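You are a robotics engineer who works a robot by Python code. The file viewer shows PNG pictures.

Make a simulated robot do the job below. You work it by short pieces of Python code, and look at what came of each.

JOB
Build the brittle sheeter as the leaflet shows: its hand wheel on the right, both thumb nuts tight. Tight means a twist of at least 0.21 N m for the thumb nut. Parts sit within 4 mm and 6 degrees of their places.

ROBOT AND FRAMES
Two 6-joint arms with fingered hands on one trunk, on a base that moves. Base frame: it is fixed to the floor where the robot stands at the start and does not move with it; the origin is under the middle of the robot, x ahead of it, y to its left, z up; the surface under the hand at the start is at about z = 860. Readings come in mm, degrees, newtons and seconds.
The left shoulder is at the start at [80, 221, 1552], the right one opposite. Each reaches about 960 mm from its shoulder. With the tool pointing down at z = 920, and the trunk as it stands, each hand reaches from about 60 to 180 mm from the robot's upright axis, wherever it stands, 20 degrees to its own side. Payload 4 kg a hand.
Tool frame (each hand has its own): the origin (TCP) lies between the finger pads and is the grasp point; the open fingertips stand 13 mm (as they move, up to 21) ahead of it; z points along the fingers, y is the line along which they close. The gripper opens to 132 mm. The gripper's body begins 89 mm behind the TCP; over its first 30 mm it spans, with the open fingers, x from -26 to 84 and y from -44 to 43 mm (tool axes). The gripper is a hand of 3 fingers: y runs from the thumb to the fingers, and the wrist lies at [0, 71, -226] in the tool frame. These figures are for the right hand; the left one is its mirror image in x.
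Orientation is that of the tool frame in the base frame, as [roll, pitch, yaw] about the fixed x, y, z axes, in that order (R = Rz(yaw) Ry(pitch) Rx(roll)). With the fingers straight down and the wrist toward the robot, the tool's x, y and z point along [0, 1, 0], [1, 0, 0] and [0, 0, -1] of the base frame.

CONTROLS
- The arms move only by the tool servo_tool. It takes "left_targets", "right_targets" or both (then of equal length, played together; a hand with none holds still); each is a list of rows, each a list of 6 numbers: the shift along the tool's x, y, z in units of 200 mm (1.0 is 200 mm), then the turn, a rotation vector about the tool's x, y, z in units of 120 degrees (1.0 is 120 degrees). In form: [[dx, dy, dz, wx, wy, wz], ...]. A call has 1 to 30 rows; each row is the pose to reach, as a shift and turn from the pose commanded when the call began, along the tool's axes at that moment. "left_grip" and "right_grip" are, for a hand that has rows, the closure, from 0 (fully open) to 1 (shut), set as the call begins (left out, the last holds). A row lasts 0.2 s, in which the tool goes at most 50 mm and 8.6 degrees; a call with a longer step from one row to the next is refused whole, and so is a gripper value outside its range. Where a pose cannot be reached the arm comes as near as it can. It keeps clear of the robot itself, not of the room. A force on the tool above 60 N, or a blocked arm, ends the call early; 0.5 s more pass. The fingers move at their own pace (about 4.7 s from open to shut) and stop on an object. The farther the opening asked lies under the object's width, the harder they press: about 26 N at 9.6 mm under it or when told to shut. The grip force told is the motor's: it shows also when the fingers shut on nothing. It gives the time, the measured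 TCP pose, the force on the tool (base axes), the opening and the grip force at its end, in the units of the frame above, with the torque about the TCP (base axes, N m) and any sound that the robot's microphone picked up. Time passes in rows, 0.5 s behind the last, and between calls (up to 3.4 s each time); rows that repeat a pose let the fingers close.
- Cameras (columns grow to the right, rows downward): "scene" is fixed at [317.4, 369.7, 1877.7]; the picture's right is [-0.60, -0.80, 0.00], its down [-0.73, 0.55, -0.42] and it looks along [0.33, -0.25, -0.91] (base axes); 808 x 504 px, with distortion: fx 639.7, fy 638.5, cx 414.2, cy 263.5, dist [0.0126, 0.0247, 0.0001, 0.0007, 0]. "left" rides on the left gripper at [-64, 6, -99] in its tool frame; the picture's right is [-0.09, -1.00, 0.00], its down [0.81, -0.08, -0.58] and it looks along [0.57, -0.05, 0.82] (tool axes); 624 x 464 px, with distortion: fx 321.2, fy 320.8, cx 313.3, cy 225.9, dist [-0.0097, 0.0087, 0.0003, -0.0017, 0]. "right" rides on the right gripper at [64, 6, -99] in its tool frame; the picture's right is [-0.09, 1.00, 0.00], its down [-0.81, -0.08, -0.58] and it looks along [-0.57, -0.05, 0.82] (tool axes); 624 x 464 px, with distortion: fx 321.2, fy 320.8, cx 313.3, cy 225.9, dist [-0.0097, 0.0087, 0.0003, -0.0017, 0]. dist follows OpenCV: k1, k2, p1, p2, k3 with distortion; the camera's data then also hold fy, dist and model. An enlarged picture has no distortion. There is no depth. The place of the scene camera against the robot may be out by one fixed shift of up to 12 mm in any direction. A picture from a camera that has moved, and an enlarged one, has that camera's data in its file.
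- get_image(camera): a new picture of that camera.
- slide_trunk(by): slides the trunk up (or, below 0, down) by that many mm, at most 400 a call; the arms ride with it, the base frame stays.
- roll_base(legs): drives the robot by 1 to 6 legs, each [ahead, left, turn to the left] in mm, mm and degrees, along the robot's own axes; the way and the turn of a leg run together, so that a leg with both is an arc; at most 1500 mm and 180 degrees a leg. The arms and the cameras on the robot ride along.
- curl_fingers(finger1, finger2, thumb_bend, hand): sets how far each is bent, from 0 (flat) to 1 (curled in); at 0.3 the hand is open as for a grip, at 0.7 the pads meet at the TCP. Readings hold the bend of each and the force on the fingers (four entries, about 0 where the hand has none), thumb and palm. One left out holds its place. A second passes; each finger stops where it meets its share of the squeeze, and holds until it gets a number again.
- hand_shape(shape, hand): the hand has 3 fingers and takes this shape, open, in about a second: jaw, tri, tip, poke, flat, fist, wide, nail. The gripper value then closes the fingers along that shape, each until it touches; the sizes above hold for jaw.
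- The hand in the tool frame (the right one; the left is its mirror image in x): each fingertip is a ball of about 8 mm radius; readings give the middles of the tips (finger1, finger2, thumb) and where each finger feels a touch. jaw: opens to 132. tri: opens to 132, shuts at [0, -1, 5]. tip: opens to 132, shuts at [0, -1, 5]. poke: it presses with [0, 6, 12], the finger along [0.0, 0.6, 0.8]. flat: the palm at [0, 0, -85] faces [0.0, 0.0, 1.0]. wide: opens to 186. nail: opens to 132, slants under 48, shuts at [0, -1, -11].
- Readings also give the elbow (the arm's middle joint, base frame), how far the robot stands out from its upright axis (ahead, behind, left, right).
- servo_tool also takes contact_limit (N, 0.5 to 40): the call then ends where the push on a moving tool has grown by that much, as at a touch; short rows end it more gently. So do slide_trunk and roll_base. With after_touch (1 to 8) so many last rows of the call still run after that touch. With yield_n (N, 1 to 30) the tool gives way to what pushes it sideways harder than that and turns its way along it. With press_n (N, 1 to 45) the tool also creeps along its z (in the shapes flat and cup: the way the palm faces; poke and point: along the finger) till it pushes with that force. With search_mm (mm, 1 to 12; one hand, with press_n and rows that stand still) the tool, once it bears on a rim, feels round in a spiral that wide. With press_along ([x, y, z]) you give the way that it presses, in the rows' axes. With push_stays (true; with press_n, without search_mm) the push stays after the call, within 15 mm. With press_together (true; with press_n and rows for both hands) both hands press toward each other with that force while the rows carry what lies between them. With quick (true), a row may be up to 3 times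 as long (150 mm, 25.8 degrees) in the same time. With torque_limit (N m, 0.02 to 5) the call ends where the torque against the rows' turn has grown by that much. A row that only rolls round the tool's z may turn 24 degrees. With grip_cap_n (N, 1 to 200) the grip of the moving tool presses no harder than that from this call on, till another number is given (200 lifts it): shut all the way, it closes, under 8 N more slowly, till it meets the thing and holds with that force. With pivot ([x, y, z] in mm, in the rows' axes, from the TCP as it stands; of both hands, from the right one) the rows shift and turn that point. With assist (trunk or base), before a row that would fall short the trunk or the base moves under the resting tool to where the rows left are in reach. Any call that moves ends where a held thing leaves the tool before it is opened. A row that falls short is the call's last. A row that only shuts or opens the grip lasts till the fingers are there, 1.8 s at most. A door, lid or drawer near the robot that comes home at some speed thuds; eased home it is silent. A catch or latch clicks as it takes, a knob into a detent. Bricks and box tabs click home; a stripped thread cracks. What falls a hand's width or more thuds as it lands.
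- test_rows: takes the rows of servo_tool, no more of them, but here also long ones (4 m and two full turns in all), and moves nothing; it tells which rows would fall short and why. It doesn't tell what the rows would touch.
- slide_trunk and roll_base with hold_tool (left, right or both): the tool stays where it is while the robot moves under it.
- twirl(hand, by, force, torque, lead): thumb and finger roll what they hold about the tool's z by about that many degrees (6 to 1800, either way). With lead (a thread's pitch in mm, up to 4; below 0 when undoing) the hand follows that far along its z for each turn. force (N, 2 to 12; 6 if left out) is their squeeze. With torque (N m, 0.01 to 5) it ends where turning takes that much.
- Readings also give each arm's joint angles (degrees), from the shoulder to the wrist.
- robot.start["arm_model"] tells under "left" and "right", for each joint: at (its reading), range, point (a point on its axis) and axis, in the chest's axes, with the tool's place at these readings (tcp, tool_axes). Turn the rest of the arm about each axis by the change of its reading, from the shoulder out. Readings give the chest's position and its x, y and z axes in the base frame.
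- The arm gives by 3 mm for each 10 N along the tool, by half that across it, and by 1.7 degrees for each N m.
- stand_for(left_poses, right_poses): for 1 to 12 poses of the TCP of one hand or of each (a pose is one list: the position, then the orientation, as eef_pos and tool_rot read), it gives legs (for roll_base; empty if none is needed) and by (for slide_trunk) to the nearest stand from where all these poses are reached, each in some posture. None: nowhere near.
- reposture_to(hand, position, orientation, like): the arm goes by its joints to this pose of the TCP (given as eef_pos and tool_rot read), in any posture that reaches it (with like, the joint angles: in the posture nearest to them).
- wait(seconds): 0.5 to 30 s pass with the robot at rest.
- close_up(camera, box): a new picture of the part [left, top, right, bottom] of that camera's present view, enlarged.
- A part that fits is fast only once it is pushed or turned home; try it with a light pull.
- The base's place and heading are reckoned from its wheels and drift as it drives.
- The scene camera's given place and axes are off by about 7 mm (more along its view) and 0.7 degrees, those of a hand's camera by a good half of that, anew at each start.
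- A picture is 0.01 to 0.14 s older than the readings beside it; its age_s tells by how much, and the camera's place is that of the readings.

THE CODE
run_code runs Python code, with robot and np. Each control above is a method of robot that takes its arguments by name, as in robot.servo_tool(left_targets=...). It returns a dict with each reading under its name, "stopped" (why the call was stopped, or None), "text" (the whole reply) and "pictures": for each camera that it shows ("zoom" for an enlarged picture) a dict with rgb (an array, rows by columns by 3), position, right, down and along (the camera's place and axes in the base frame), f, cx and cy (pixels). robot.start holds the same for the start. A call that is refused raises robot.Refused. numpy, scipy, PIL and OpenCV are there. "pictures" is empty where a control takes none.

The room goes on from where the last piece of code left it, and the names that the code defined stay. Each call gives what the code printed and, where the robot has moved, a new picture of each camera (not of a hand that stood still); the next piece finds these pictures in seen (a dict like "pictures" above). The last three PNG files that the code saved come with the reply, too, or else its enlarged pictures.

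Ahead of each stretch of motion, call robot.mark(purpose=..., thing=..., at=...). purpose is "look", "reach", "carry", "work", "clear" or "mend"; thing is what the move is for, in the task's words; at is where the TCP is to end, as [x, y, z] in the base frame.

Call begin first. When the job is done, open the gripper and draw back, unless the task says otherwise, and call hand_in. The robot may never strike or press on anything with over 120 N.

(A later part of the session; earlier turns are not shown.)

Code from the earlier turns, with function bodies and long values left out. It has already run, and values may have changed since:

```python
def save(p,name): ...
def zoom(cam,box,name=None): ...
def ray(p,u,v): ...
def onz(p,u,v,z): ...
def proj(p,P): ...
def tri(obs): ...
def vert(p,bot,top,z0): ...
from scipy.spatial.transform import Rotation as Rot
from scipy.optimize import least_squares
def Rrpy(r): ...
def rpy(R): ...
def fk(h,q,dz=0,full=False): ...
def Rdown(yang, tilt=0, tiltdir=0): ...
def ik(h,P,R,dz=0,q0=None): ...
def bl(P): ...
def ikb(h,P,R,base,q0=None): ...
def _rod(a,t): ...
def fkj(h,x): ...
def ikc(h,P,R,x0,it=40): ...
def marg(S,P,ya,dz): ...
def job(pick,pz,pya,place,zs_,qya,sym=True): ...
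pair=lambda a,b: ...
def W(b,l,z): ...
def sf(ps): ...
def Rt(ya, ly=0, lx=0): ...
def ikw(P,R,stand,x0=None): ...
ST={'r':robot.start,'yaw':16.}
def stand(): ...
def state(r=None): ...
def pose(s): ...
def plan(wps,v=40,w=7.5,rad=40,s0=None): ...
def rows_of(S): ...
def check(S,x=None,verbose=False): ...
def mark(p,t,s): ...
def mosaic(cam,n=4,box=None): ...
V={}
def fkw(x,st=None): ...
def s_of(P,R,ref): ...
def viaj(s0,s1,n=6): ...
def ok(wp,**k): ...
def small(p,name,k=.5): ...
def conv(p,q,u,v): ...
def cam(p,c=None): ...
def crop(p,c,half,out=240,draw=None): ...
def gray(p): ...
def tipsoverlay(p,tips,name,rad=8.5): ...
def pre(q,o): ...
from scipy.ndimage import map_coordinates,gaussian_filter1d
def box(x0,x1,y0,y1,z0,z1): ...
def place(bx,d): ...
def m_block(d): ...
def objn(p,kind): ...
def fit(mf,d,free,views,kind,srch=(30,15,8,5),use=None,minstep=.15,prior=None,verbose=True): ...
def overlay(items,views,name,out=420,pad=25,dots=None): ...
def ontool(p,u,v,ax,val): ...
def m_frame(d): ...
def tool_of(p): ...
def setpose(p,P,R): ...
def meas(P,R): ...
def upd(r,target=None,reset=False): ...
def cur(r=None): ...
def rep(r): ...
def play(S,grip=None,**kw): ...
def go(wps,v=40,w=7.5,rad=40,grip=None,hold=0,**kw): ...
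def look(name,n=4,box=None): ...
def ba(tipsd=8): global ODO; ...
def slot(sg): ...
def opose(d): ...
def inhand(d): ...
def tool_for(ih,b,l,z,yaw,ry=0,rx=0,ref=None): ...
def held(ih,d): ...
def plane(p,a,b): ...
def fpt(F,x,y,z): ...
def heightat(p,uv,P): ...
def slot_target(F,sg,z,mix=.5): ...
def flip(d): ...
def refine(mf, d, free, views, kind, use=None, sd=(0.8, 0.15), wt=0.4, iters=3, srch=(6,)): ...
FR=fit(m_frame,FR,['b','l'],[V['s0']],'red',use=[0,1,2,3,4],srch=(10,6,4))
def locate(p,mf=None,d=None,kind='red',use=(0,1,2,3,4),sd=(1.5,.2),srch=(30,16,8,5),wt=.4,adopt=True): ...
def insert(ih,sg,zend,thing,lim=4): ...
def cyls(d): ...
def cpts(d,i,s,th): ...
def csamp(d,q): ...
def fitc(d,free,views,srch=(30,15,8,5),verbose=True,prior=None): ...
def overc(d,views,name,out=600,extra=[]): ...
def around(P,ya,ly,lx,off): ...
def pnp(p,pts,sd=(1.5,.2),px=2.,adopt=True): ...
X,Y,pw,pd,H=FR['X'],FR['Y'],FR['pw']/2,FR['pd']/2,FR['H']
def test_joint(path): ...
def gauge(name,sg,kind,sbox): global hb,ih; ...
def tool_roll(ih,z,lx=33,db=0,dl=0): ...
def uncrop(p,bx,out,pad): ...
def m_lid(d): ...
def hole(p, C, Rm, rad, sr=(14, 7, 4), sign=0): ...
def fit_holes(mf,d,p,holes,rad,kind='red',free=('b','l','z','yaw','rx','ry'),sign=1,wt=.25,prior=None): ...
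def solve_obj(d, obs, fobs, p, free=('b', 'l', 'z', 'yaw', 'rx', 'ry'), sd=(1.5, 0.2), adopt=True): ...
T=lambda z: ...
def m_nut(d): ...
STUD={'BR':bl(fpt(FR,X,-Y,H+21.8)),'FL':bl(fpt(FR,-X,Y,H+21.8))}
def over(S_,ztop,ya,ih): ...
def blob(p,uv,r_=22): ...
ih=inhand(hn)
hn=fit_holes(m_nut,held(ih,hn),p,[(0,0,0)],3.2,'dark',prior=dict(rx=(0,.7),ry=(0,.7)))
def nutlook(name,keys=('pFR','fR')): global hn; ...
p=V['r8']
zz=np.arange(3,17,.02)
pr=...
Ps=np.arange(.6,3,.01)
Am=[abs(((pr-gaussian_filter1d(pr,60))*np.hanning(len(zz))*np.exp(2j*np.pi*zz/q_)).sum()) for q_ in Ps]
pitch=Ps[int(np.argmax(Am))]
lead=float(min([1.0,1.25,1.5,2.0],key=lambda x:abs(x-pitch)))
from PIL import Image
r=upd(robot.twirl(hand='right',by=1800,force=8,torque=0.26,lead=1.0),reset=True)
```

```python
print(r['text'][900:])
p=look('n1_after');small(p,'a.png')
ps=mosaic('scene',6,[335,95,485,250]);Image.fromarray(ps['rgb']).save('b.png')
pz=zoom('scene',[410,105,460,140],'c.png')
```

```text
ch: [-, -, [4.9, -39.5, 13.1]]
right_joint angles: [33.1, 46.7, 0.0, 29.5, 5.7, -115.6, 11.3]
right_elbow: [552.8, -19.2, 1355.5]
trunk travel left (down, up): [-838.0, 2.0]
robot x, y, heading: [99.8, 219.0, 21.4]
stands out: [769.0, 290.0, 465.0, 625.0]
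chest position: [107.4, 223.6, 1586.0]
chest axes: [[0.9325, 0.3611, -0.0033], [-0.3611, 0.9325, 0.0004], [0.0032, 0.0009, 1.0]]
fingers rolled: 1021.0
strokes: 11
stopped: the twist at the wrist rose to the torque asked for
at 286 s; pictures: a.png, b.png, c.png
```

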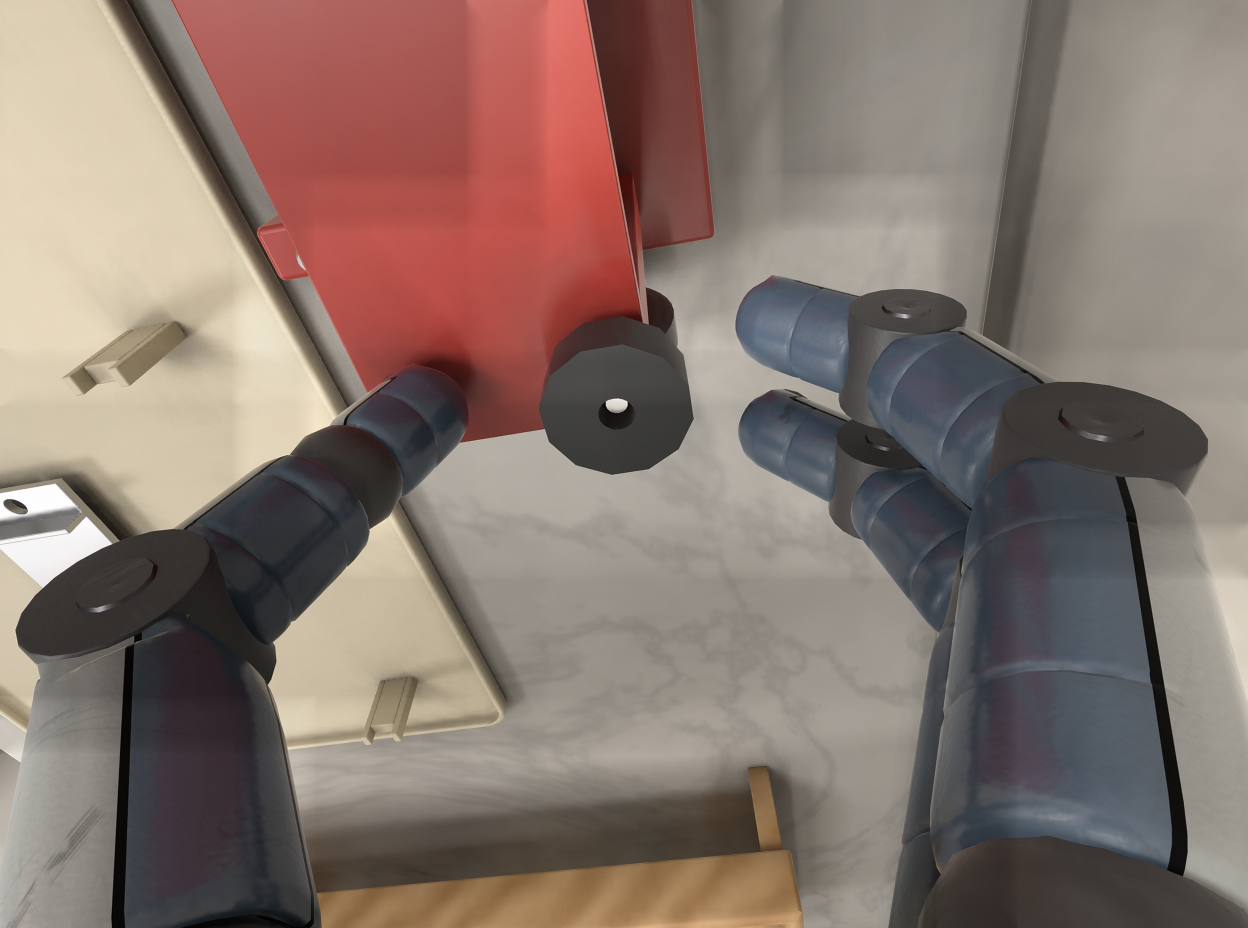

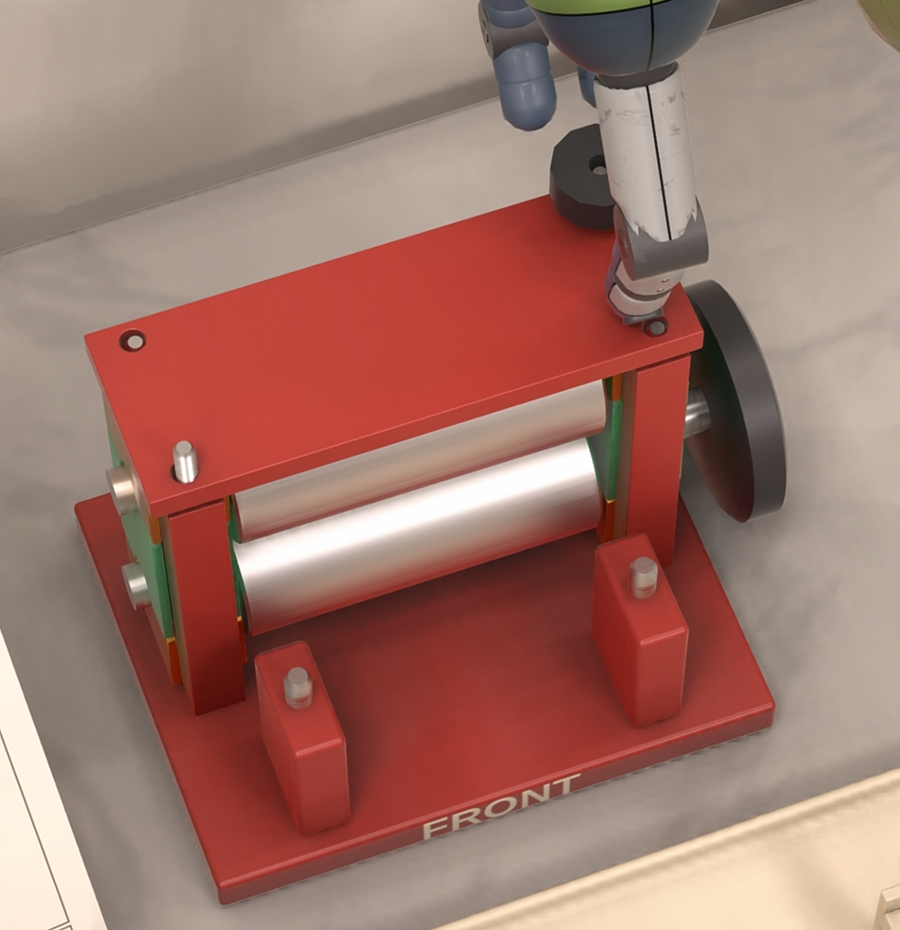

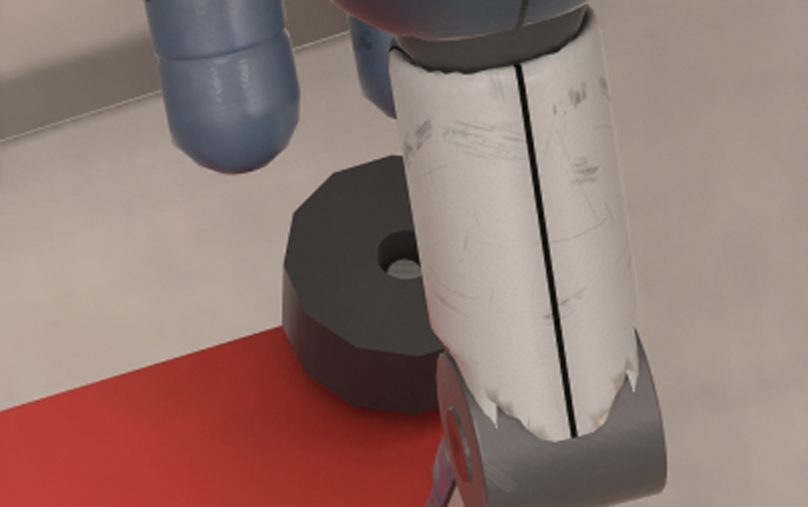

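```python
print(STUD,hn,ih)
h2=dict(hn);h2['z']=1010.5
print(state())
```

```text
{'BR': array([ 791.85,  158.71, 1006.8 ]), 'FL': array([ 748.09,  295.31, 1006.8 ])} {'b': np.float64(791.6180990638578), 'l': np.float64(157.26892825944168), 'z': np.float64(1017.7147527718555), 'yaw': np.float64(92.33363737840057), 'D': 26.9, 'H': 12, 'rx': np.float64(0.23373942750288013), 'ry': np.float64(-0.08941110397349204)} (array([-0.02,  0.24, -2.09]), array([[-0.84,  0.54,  0.01],
       [ 0.54,  0.84,  0.02],
       [ 0.  ,  0.02, -1.  ]]))
[ 788.17  157.73 1009.56   -6.26   -1.83    0.11]
at 286 s; pictures: none, as the robot has not moved
```

```python
p=V['n1_after'];q=cam(p)
# corners of the top face (picked), solve nut pose
cs=np.array([(578,352),(617,345),(655,352),(684,377),(693,412),(681,443),(650,467),(611,474),(573,464),(546,439),(539,406),(549,372)])*2.
def nutpose(p,cs,z0):
    q=cam(p);Rc=26.9/2/np.cos(np.pi/12);c=np.array([bl(onz(p,*u,z0)) if 0 else u for u in cs])
    best=None
    for y0 in range(0,360,30):
        f=lambda x:(proj(q,[W(x[0]+Rc*np.cos(np.radians(x[3]-30*k)),x[1]+Rc*np.sin(np.radians(x[3]-30*k)),x[2]) for k in range(12)])-cs).ravel()
        s=least_squares(f,[*state()[:2],z0,y0])
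        if best is None or s.cost<best.cost:best=s
    return best
s=nutpose(p,cs,1011);print(s.x,np.abs(s.fun).mean())
h2=dict(hn,b=s.x[0],l=s.x[1],z=s.x[2],yaw=s.x[3]+15,rx=0,ry=0)
h2=fit(m_nut,h2,['b','l','z','yaw'],[p],'dark',srch=(8,5))
im,A=crop(p,(1234,820),60,720);Image.fromarray(im).save('a.png')
for dz in (0,2,3,4,5): print(dz,(A@np.r_[proj(q,fpt(h2,0,0,-dz))[0],1]).round(0))
```

```text
[ 788.59  157.96 1011.28  105.51] 4.107485834178182
{'b': 788.89, 'l': 157.78, 'z': 1012.15, 'yaw': 119.16} n [113] med px 0.07
0 [355. 410.]
2 [355. 337.]
3 [355. 301.]
4 [355. 266.]
5 [355. 231.]
at 286 s; pictures: a.png
```

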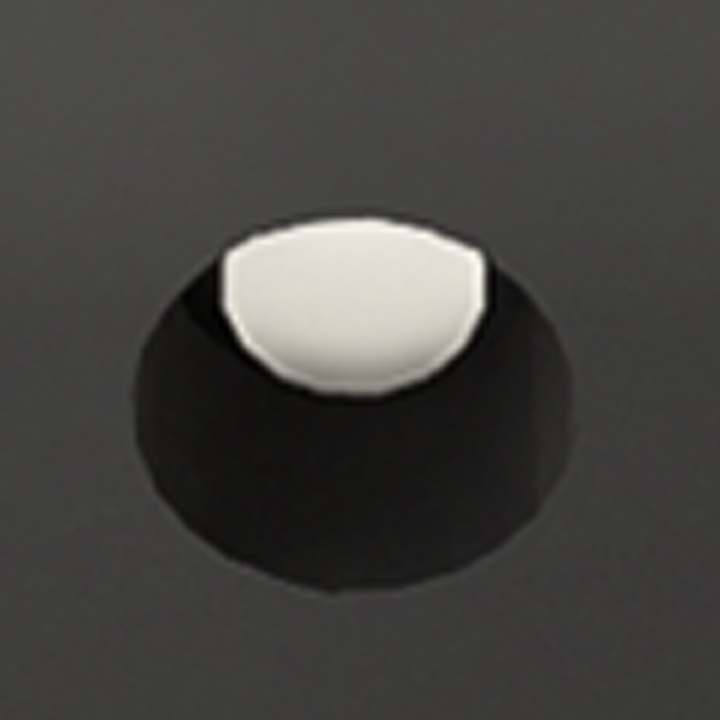

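```python
wp=[(788.9,157.8,1012.5,0,-1.2,0),(788.9,157.8,1012.5,90,0,0)]
if ok(wp,rad=2):
    mark('reach','thumb nut',wp[-1]);r=go(wp,w=8.3,rad=2,grip=.68)
    p=look('n1_c');h2=fit(m_nut,h2,['b','l','z','yaw'],[p],'dark',srch=(40,25,15,8,5));small(p,'a.png');print(state(),inhand(h2)[0])
```

```text
rows 15 jmin [  25.   31.   25.  -39. -115.  -80.] jmax [ 33.  49.  58.   4. -97.   9.] err 0.1
t 289.6 stop: None | s [ 788.65  157.34 1011.75   89.91   -0.07   -0.11] inn [-0.7 -1.3 -2.1  0.3 -0.2  0.3] F [-0.1 -0.9 -0.4] M [0.01, 0.01, 0.01] open 42.4 grip 0.0 ff [0.1, 0.0, 0.1, 0.0, 0.0, 0.2] q [25.4, 29.8, 0.0, 59.8, -39.5, -97.0, -80.4] chest 1586.0
{'b': 788.66, 'l': 157.31, 'z': 1011.59, 'yaw': 119.4} n [99] med px 0.25
[ 788.19  157.51 1011.8    89.9    -0.13   -0.12] [-0.48 -0.2   0.21]
at 290 s; pictures: scene, right, a.png
```

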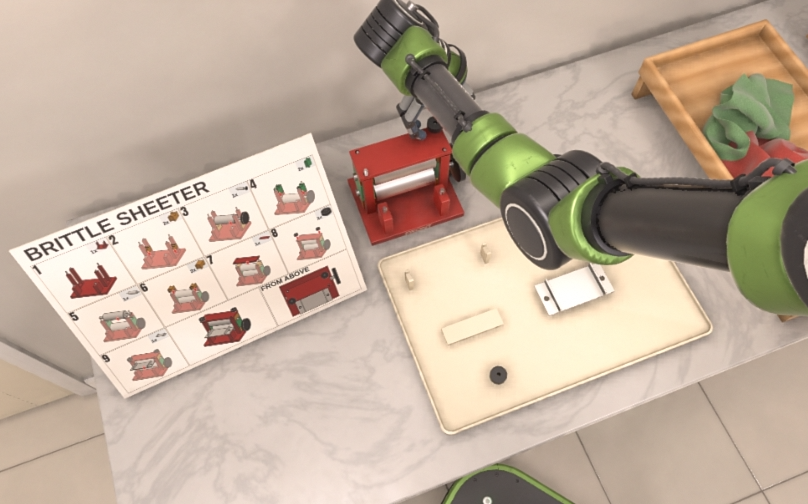

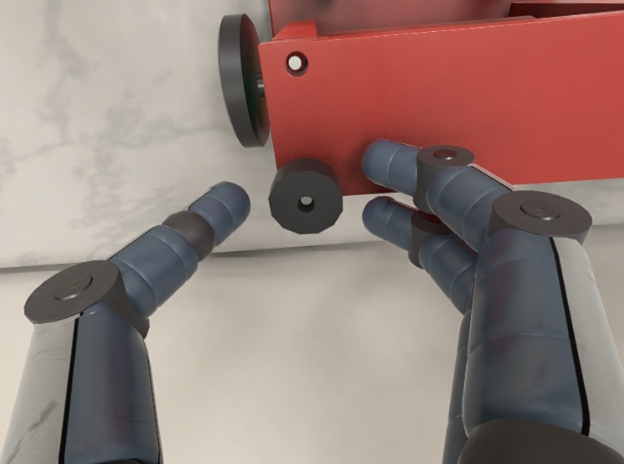

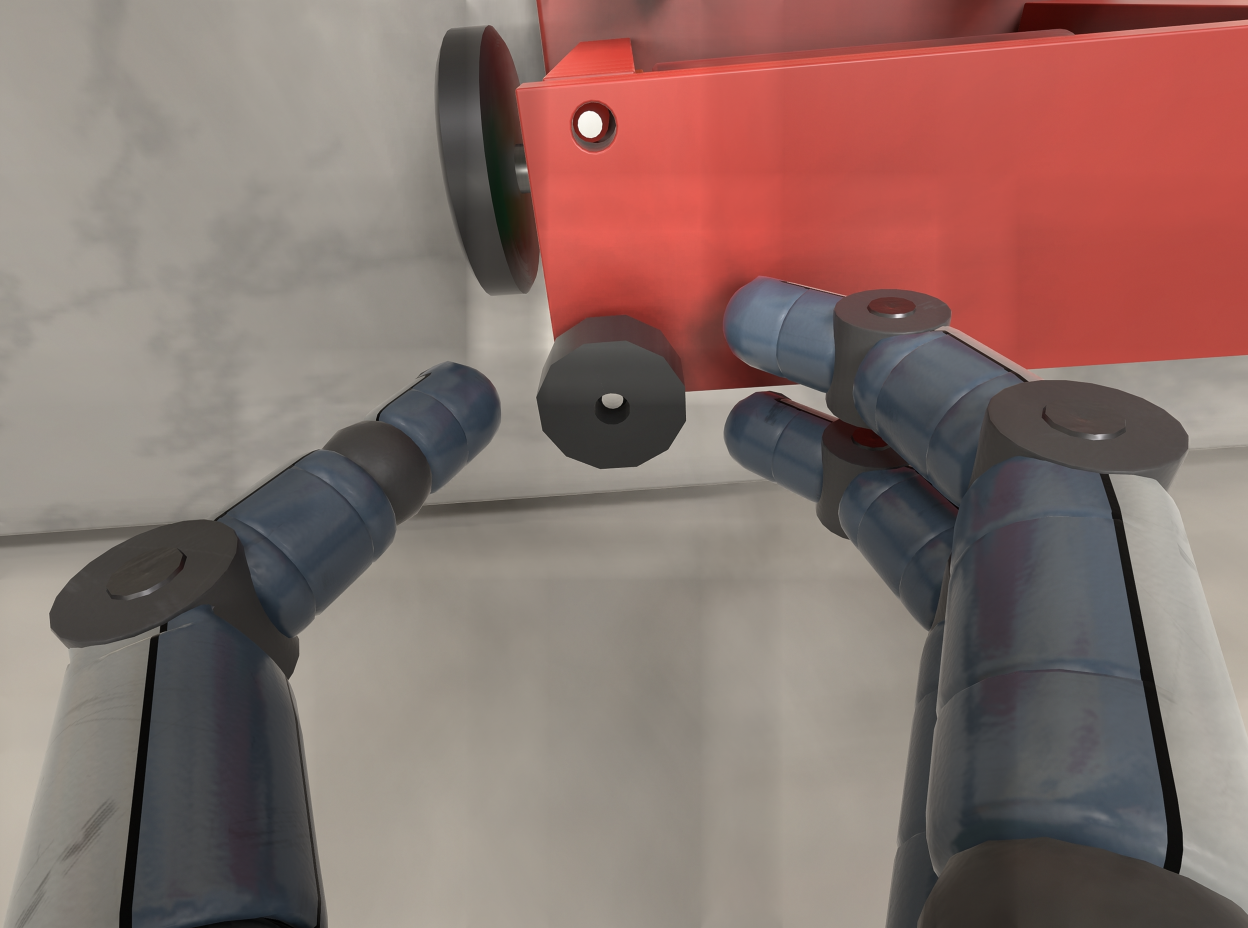

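```python
ps0=mosaic('scene',6,[335,95,485,250])
s0=state();mark('work','thumb nut',s0)
r=upd(robot.servo_tool(right_targets=[[0]*6],right_grip=1.0,grip_cap_n=16));rep(r)
if r['right_grip_force']<10:
    r=upd(robot.servo_tool(right_targets=[[0]*6]*3));rep(r)
def roll(deg,step,dz=0,**kw):
    n=int(np.ceil(abs(deg)/step));P,R=cur()
    rows=[[0,0,dz*(i+1)/n/200,0,0,deg*(i+1)/n/120] for i in range(n)]
    r=upd(robot.servo_tool(right_targets=rows,**kw),(P+R[:,2]*dz,R@Rot.from_euler('z',deg,degrees=True).as_matrix()));rep(r);return r
r=roll(16,.8,torque_limit=.25)
print(r['text'][-300:])
p=look('n1_d');h3=fit(m_nut,h2,['b','l','z','yaw'],[p],'dark',srch=(15,8,5));small(p,'a.png')
ps1=mosaic('scene',6,[335,95,485,250]);Image.fromarray((ps0['rgb']//2+ps1['rgb']//2)).save('b.png')
```

```text
t 291.7 stop: None | s [ 788.52  157.31 1011.61   89.85   -0.12   -0.13] inn [ 1.6 -1.  -0.9  0.1  0.   0.3] F [-0.7 -0.6  0.4] M [0.05, 0.0, -0.04] open 20.0 grip 11.2 ff [5.0, 4.1, 0.1, 0.0, 9.4, 0.0] q [25.4, 30.0, 0.0, 59.5, -39.4, -96.9, -80.3] chest 1586.0
    {'left_mean force': [0.06, -0.03, 0.05], 'right_mean force': [0.15, -0.07, -0.01], 'right_touch': [[8.1, 10.3, 5.2], [-7.0, 11.9, 4.9], [-1.2, -13.4, 2.8]]}
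t 296.4 stop: None | s [ 788.78  157.17 1011.42   74.     -0.12   -0.07] inn [ 1.2 -0.7 -0.9 -0.1  0.2 -0.7] F [-1.3 -1.4  0.6] M [0.04, -0.02, 0.12] open 19.8 grip 16.1 ff [10.2, 5.1, 0.0, 0.1, 14.7, 0.0] q [26.1, 34.1, 0.0, 52.5, -36.3, -103.8, -66.9] chest 1586.0
    {'right_touch': [[8.4, 10.8, 4.7], [-7.1, 11.8, 4.0], [-0.1, -12.9, 2.8]]}
ow a turn about the tool's z of: [240.0, -100.0]
trunk travel left (down, up): [-838.0, 2.0]
robot x, y, heading: [99.8, 219.0, 21.4]
stands out: [769.0, 290.0, 465.0, 567.0]
chest position: [107.0, 223.6, 1586.0]
chest axes: [[0.9326, 0.361, -0.0031], [-0.361, 0.9326, 0.0003], [0.003, 0.0009, 1.0]]
{'b': 787.68, 'l': 157.22, 'z': 1013.0, 'yaw': 110.9} n [70] med px 0.35
at 296 s; pictures: scene, right, a.png, b.png
```

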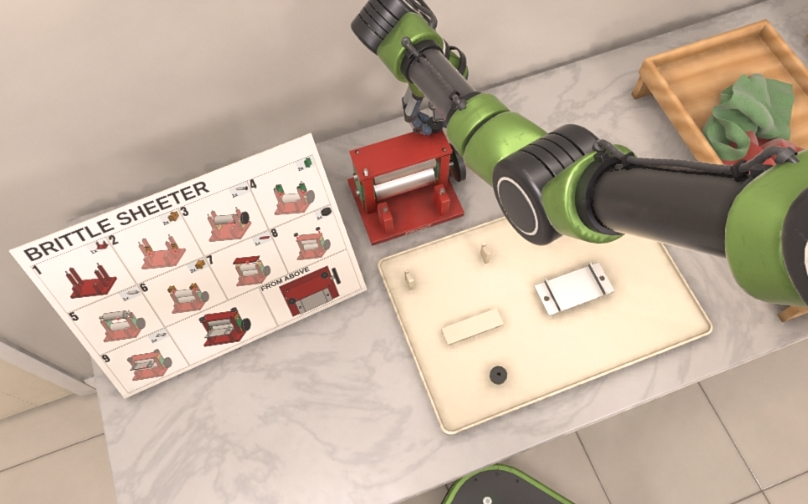

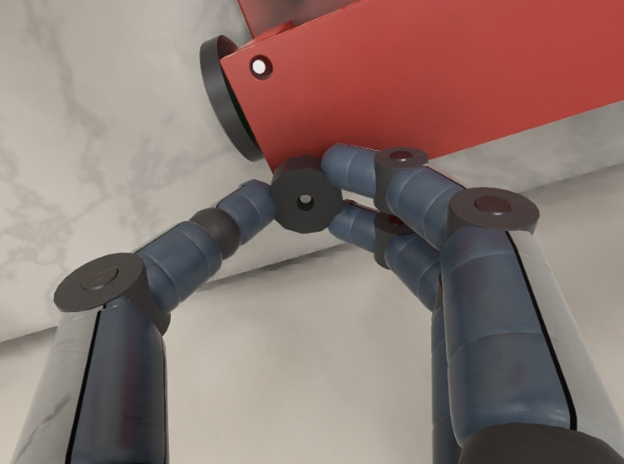

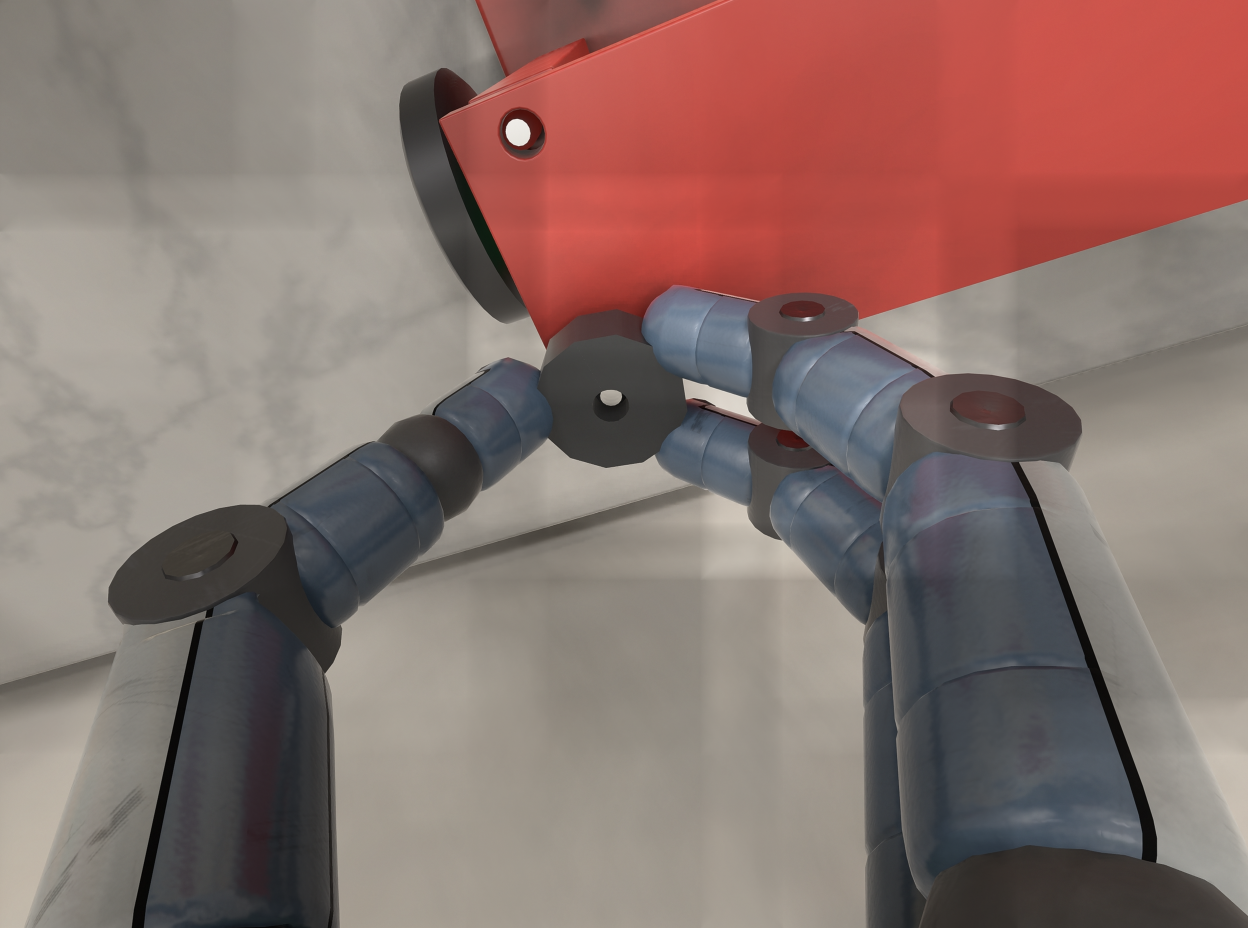

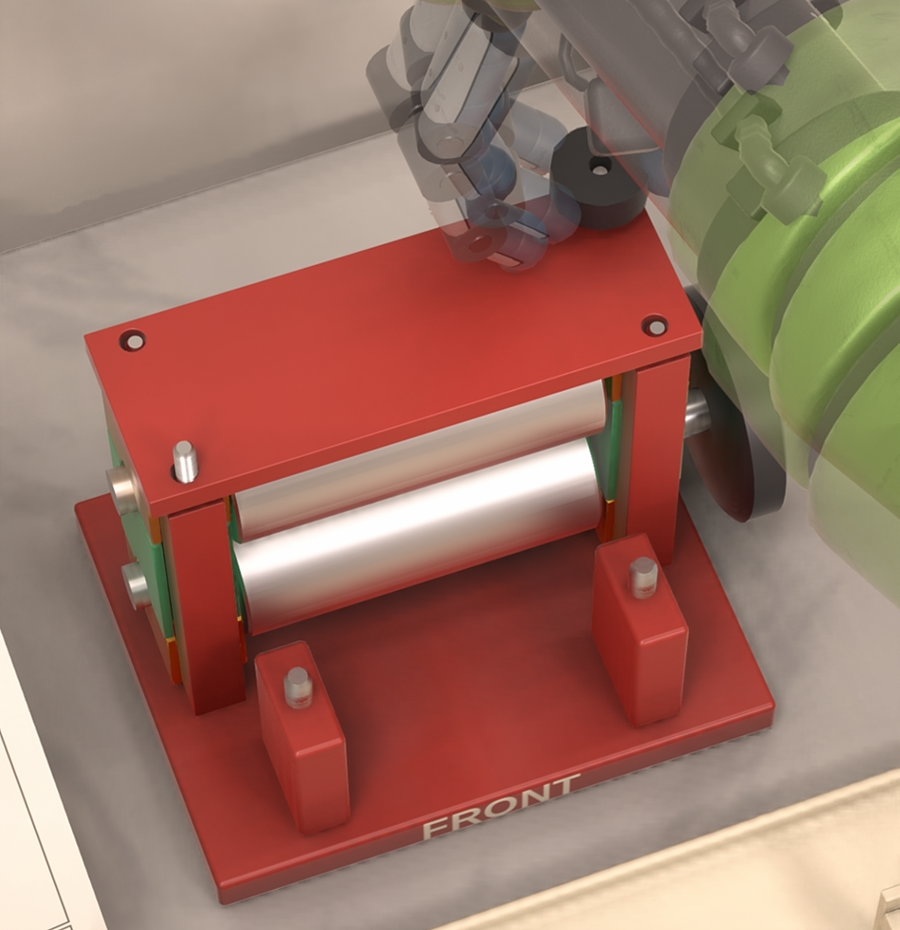

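```python
r=roll(30,1.0,torque_limit=.15)
def nyaw(name,h):
    p=look(name,4,[230,130,386,246]);return fit(m_nut,h,['b','l','yaw'],[p],'dark',srch=(12,8,5)),p
h3,p=nyaw('n1_e',dict(h2,yaw=110.9+(state()[3]-74)*.7));Image.fromarray(p['rgb']).save('a.png')
ps1=mosaic('scene',6,[335,95,485,250]);Image.fromarray((ps0['rgb']//2+ps1['rgb']//2)).save('b.png')
```

```text
t 302.9 stop: None | s [ 789.1   157.17 1011.43   44.11   -0.1    -0.03] inn [ 1.  -0.6 -0.8  0.1  0.2 -0.2] F [-2.5 -0.3  0.6] M [0.02, 0.01, 0.2] open 19.5 grip 15.9 ff [11.4, 4.8, 0.0, 0.1, 14.5, 0.0] q [28.4, 41.5, 0.0, 39.5, -24.1, -113.1, -38.8] chest 1586.0
    {'right_touch': [[7.8, 10.5, 3.7], [-6.9, 9.1, 4.6], [-0.3, -12.6, 4.0]]}
{'b': 788.31, 'l': 156.91, 'yaw': 81.65} n [52] med px 0.23
at 303 s; pictures: scene, right, a.png, b.png
```

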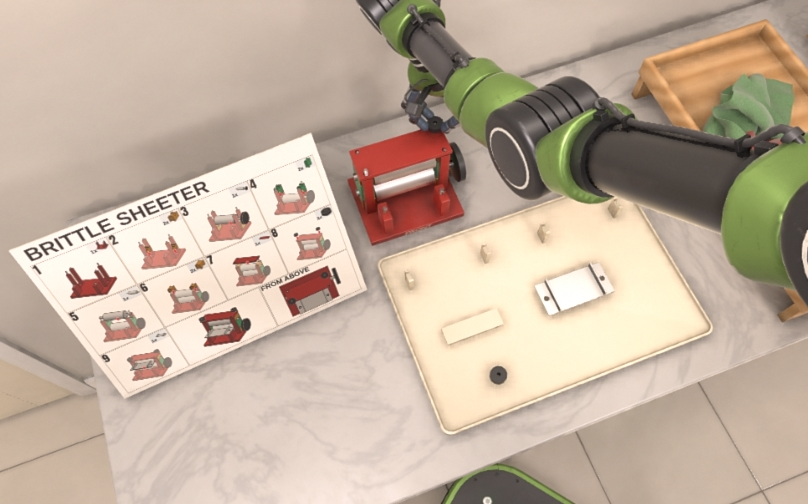

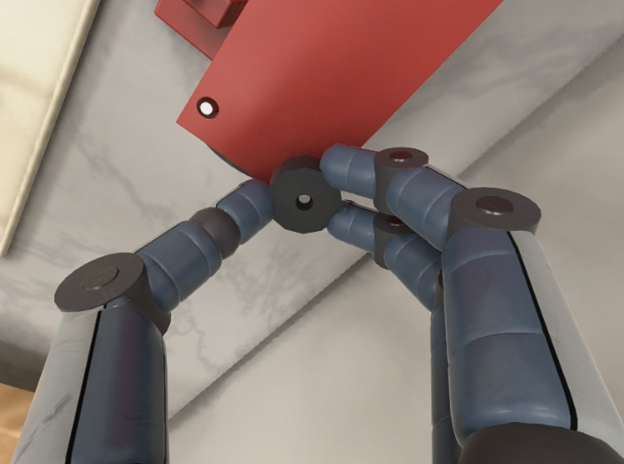

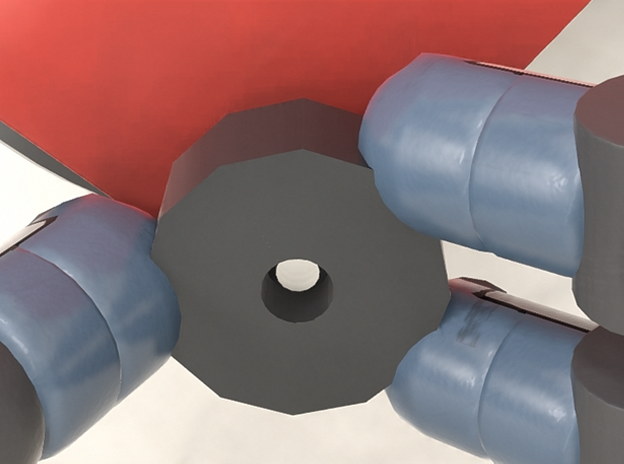

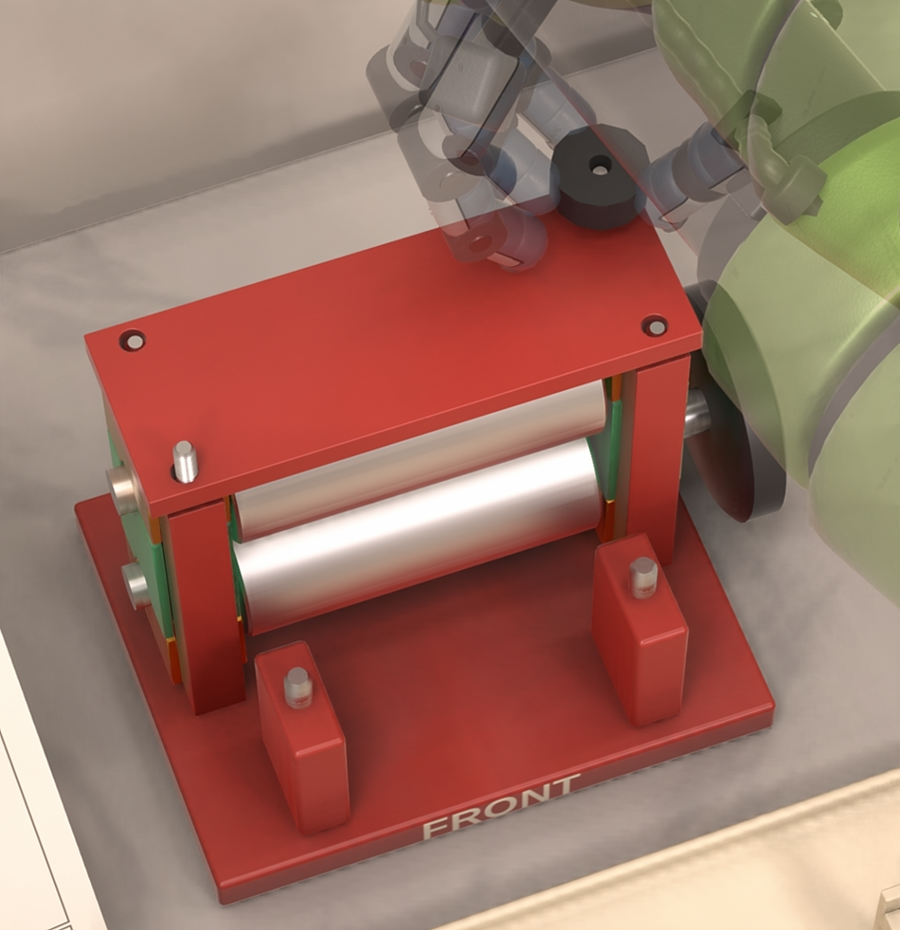

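```python
s0=state()
for lx in (0,2,3,4):
    S=np.array([[*s0[:3],s0[3]-32*t,0,lx*min(1,t*2)] for t in np.linspace(0,1,17)[1:]])
    Xj,e=check(S);print(lx,Xj[:,4].round(1),robot.test_rows(right_targets=rows_of(S))['text'][:200])
```

```text
rows 16 jmin [  28.   43.   25.  -23. -114.  -36.] jmax [  32.   49.   36.   -5. -113.   -7.] err 0.1
0 [-112.7 -113.  -113.3 -113.5 -113.6 -113.8 -113.9 -113.9 -114.  -114.
 -114.  -114.  -114.  -113.9 -113.9 -113.8] every row is in reach
right fingertips at the last pose, as now bent (base frame): [[817.0, -53.0, 1007.0], [815.0, -77.0, 1007.0], [782.0, -63.0, 1007.0]]
rows 16 jmin [  28.   43.   33.  -23. -116.  -36.] jmax [  32.   45.   36.   -5. -113.   -7.] err 0.1
2 [-112.8 -113.2 -113.6 -113.9 -114.3 -114.6 -115.  -115.3 -115.5 -115.6
 -115.8 -115.9 -116.  -116.1 -116.2 -116.2] right hand would fall short: row 15, 16 (row 15: joint 5 at its end (1 is at the shoulder); short by 3.0 mm and 2.0 degrees; no clear posture reaches the last pose from here; it does with the base 600
rows 16 jmin [  28.   42.   37.  -23. -117.  -36.] jmax [  32.   43.   39.   -5. -113.   -7.] err 0.1
3 [-112.9 -113.3 -113.7 -114.1 -114.5 -114.9 -115.3 -115.6 -115.9 -116.1
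 -116.2 -116.4 -116.5 -116.6 -116.7 -116.8] right hand would fall short: row 12, 13, 14, 15, 16 (row 12: joint 5 at its end (1 is at the shoulder); short by 4.0 mm and 2.0 degrees; no clear posture reaches the last pose from here; it does with 
rows 16 jmin [  29.   41.   37.  -22. -117.  -36.] jmax [  32.   43.   41.   -5. -113.   -7.] err 0.1
4 [-112.9 -113.4 -113.8 -114.3 -114.7 -115.1 -115.5 -115.8 -116.1 -116.3
 -116.5 -116.7 -116.9 -117.  -117.1 -117.2] right hand would fall short: row 10, 11, 12, 13, 14, 15, 16 (row 10: joint 5 at its end (1 is at the shoulder); short by 3.0 mm and 2.0 degrees; no clear posture reaches the last pose from here; it do
at 303 s; pictures: scene
```

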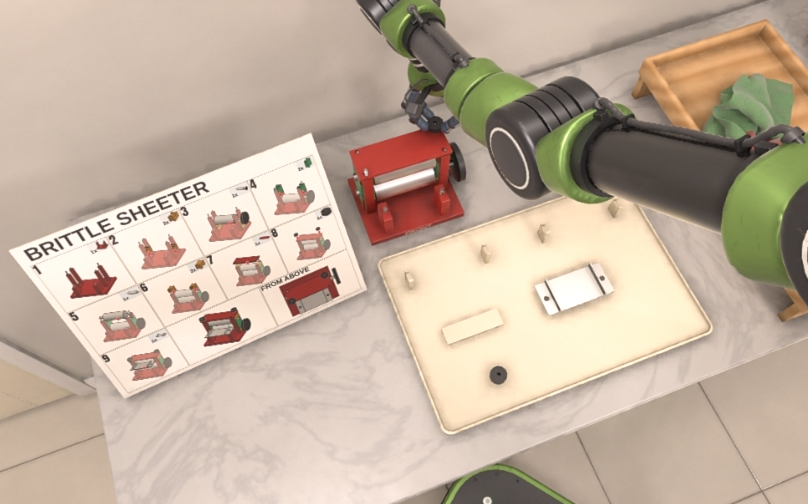

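```python
r=roll(28,1.5,torque_limit=.10)
h3,p=nyaw('n1_f',dict(h3,yaw=h3['yaw']+(state()[3]-44.1)*.9));Image.fromarray(p['rgb']).save('a.png')
ps1=mosaic('scene',6,[335,95,485,250]);Image.fromarray((ps0['rgb']//2+ps1['rgb']//2)).save('b.png')
```

```text
t 308.6 stop: None | s [ 789.25  157.13 1011.27   16.25   -0.06   -0.02] inn [ 0.7 -0.2 -1.1  0.2  0.2 -0.6] F [-3.7  0.1  0.7] M [-0.01, 0.02, 0.24] open 19.1 grip 16.2 ff [12.5, 5.5, 0.0, 0.1, 16.7, 0.0] q [31.2, 47.5, 0.0, 28.0, -7.7, -114.8, -11.6] chest 1584.8
    {'right_touch': [[8.6, 10.1, 4.8], [-8.0, 9.7, 4.6], [-0.5, -14.4, 3.8]]}
{'b': 788.27, 'l': 156.71, 'yaw': 57.98} n [51] med px 0.37
at 309 s; pictures: scene, right, a.png, b.png
```

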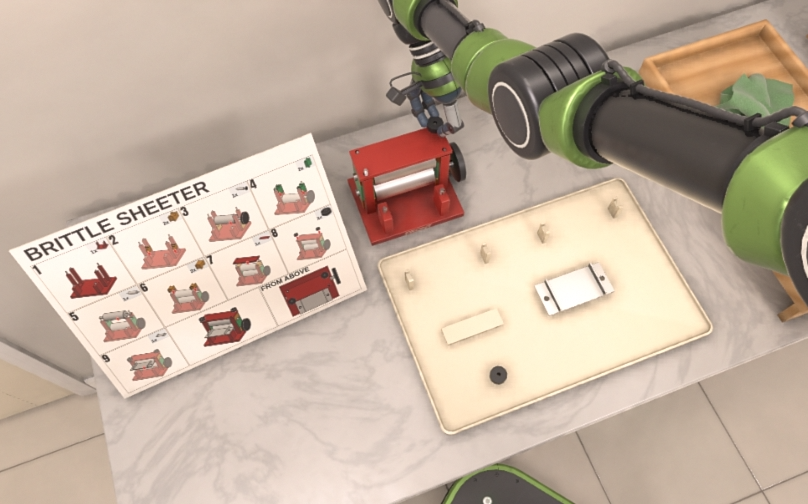

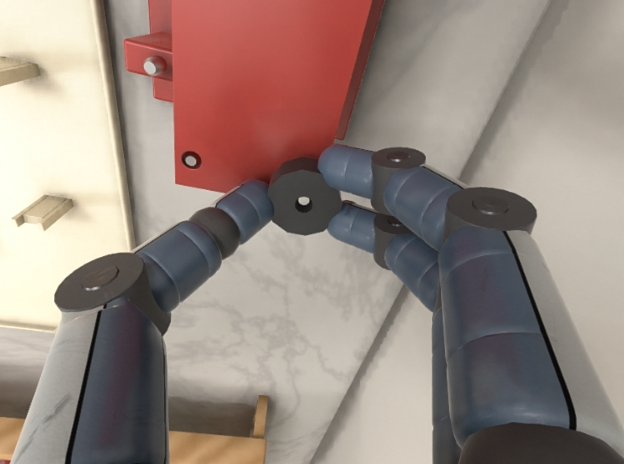

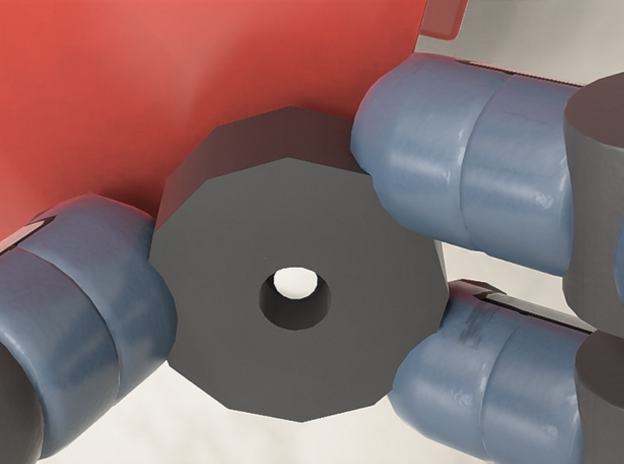

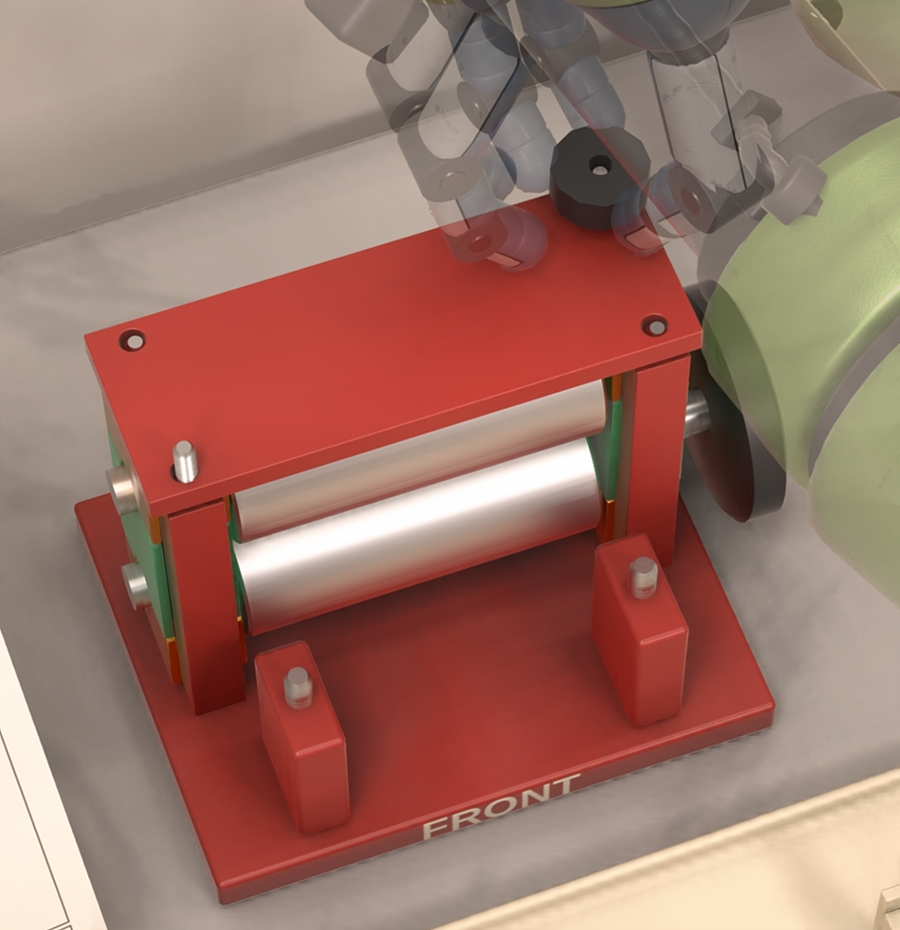

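```python
def mom(n=12):
    M=[];F=[]
    for i in range(n):
        x=robot.get_image(camera='right');M.append(x['right_moment']);F.append(x['right_ft_force'])
    M=np.array(M);print('clock',x['clock'],'M',M.mean(0).round(3),M.std(0).round(3),'F',bl(np.mean(F,0)).round(2));return M.mean(0)
try: mom()
except Exception as e: print(repr(e),robot.get_image(camera='right').keys())
```

```text
KeyError('right_moment') dict_keys(['stopped', 'text', 'taken', 'pictures'])
at 309 s; pictures: none, as the robot has not moved
```

```python
s0=state()
S=np.array([[*s0[:3],s0[3]-22*t,0,0] for t in np.linspace(0,1,12)[1:]])
Xj,e=check(S);t=robot.test_rows(right_targets=rows_of(S))['text'];print(Xj[:,4].round(1),t[:200])
if 'fall short' not in t:
    r=roll(21,1.75,torque_limit=.09)
    h3,p=nyaw('n1_g',dict(h3,yaw=h3['yaw']+(state()[3]-16.25)*.9));Image.fromarray(p['rgb']).save('a.png')
    ps1=mosaic('scene',6,[335,95,485,250]);Image.fromarray((ps0['rgb']//2+ps1['rgb']//2)).save('b.png')
```

```text
rows 11 jmin [  31.   49.   25.   -6. -114.   -9.] jmax [  34.   49.   26.    6. -114.   10.] err 0.1
[-114.3 -114.3 -114.2 -114.2 -114.2 -114.2 -114.2 -114.2 -114.2 -114.3
 -114.3] every row is in reach
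right fingertips at the last pose, as now bent (base frame): [[819.0, -58.0, 1006.0], [811.0, -80.0, 1007.0], [784.0, -57.0, 1007.0]]
t 313.2 stop: None | s [ 789.21  157.49 1011.06   -4.64   -0.06   -0.01] inn [ 0.6  1.2 -1.2 -0.   0.1 -0.2] F [-2.8  2.8  1.6] M [0.01, -0.02, 0.34] open 19.1 grip 16.5 ff [14.5, 5.6, 0.0, 0.0, 17.1, 0.0] q [33.6, 47.0, 0.0, 29.0, 5.6, -115.5, 8.3] chest 1584.9
    {'right_touch': [[8.2, 10.2, 5.2], [-8.5, 10.3, 4.3], [0.5, -14.0, 2.7]]}
{'b': 788.37, 'l': 156.73, 'yaw': 41.33} n [49] med px 0.48
at 313 s; pictures: scene, right, a.png, b.png
```

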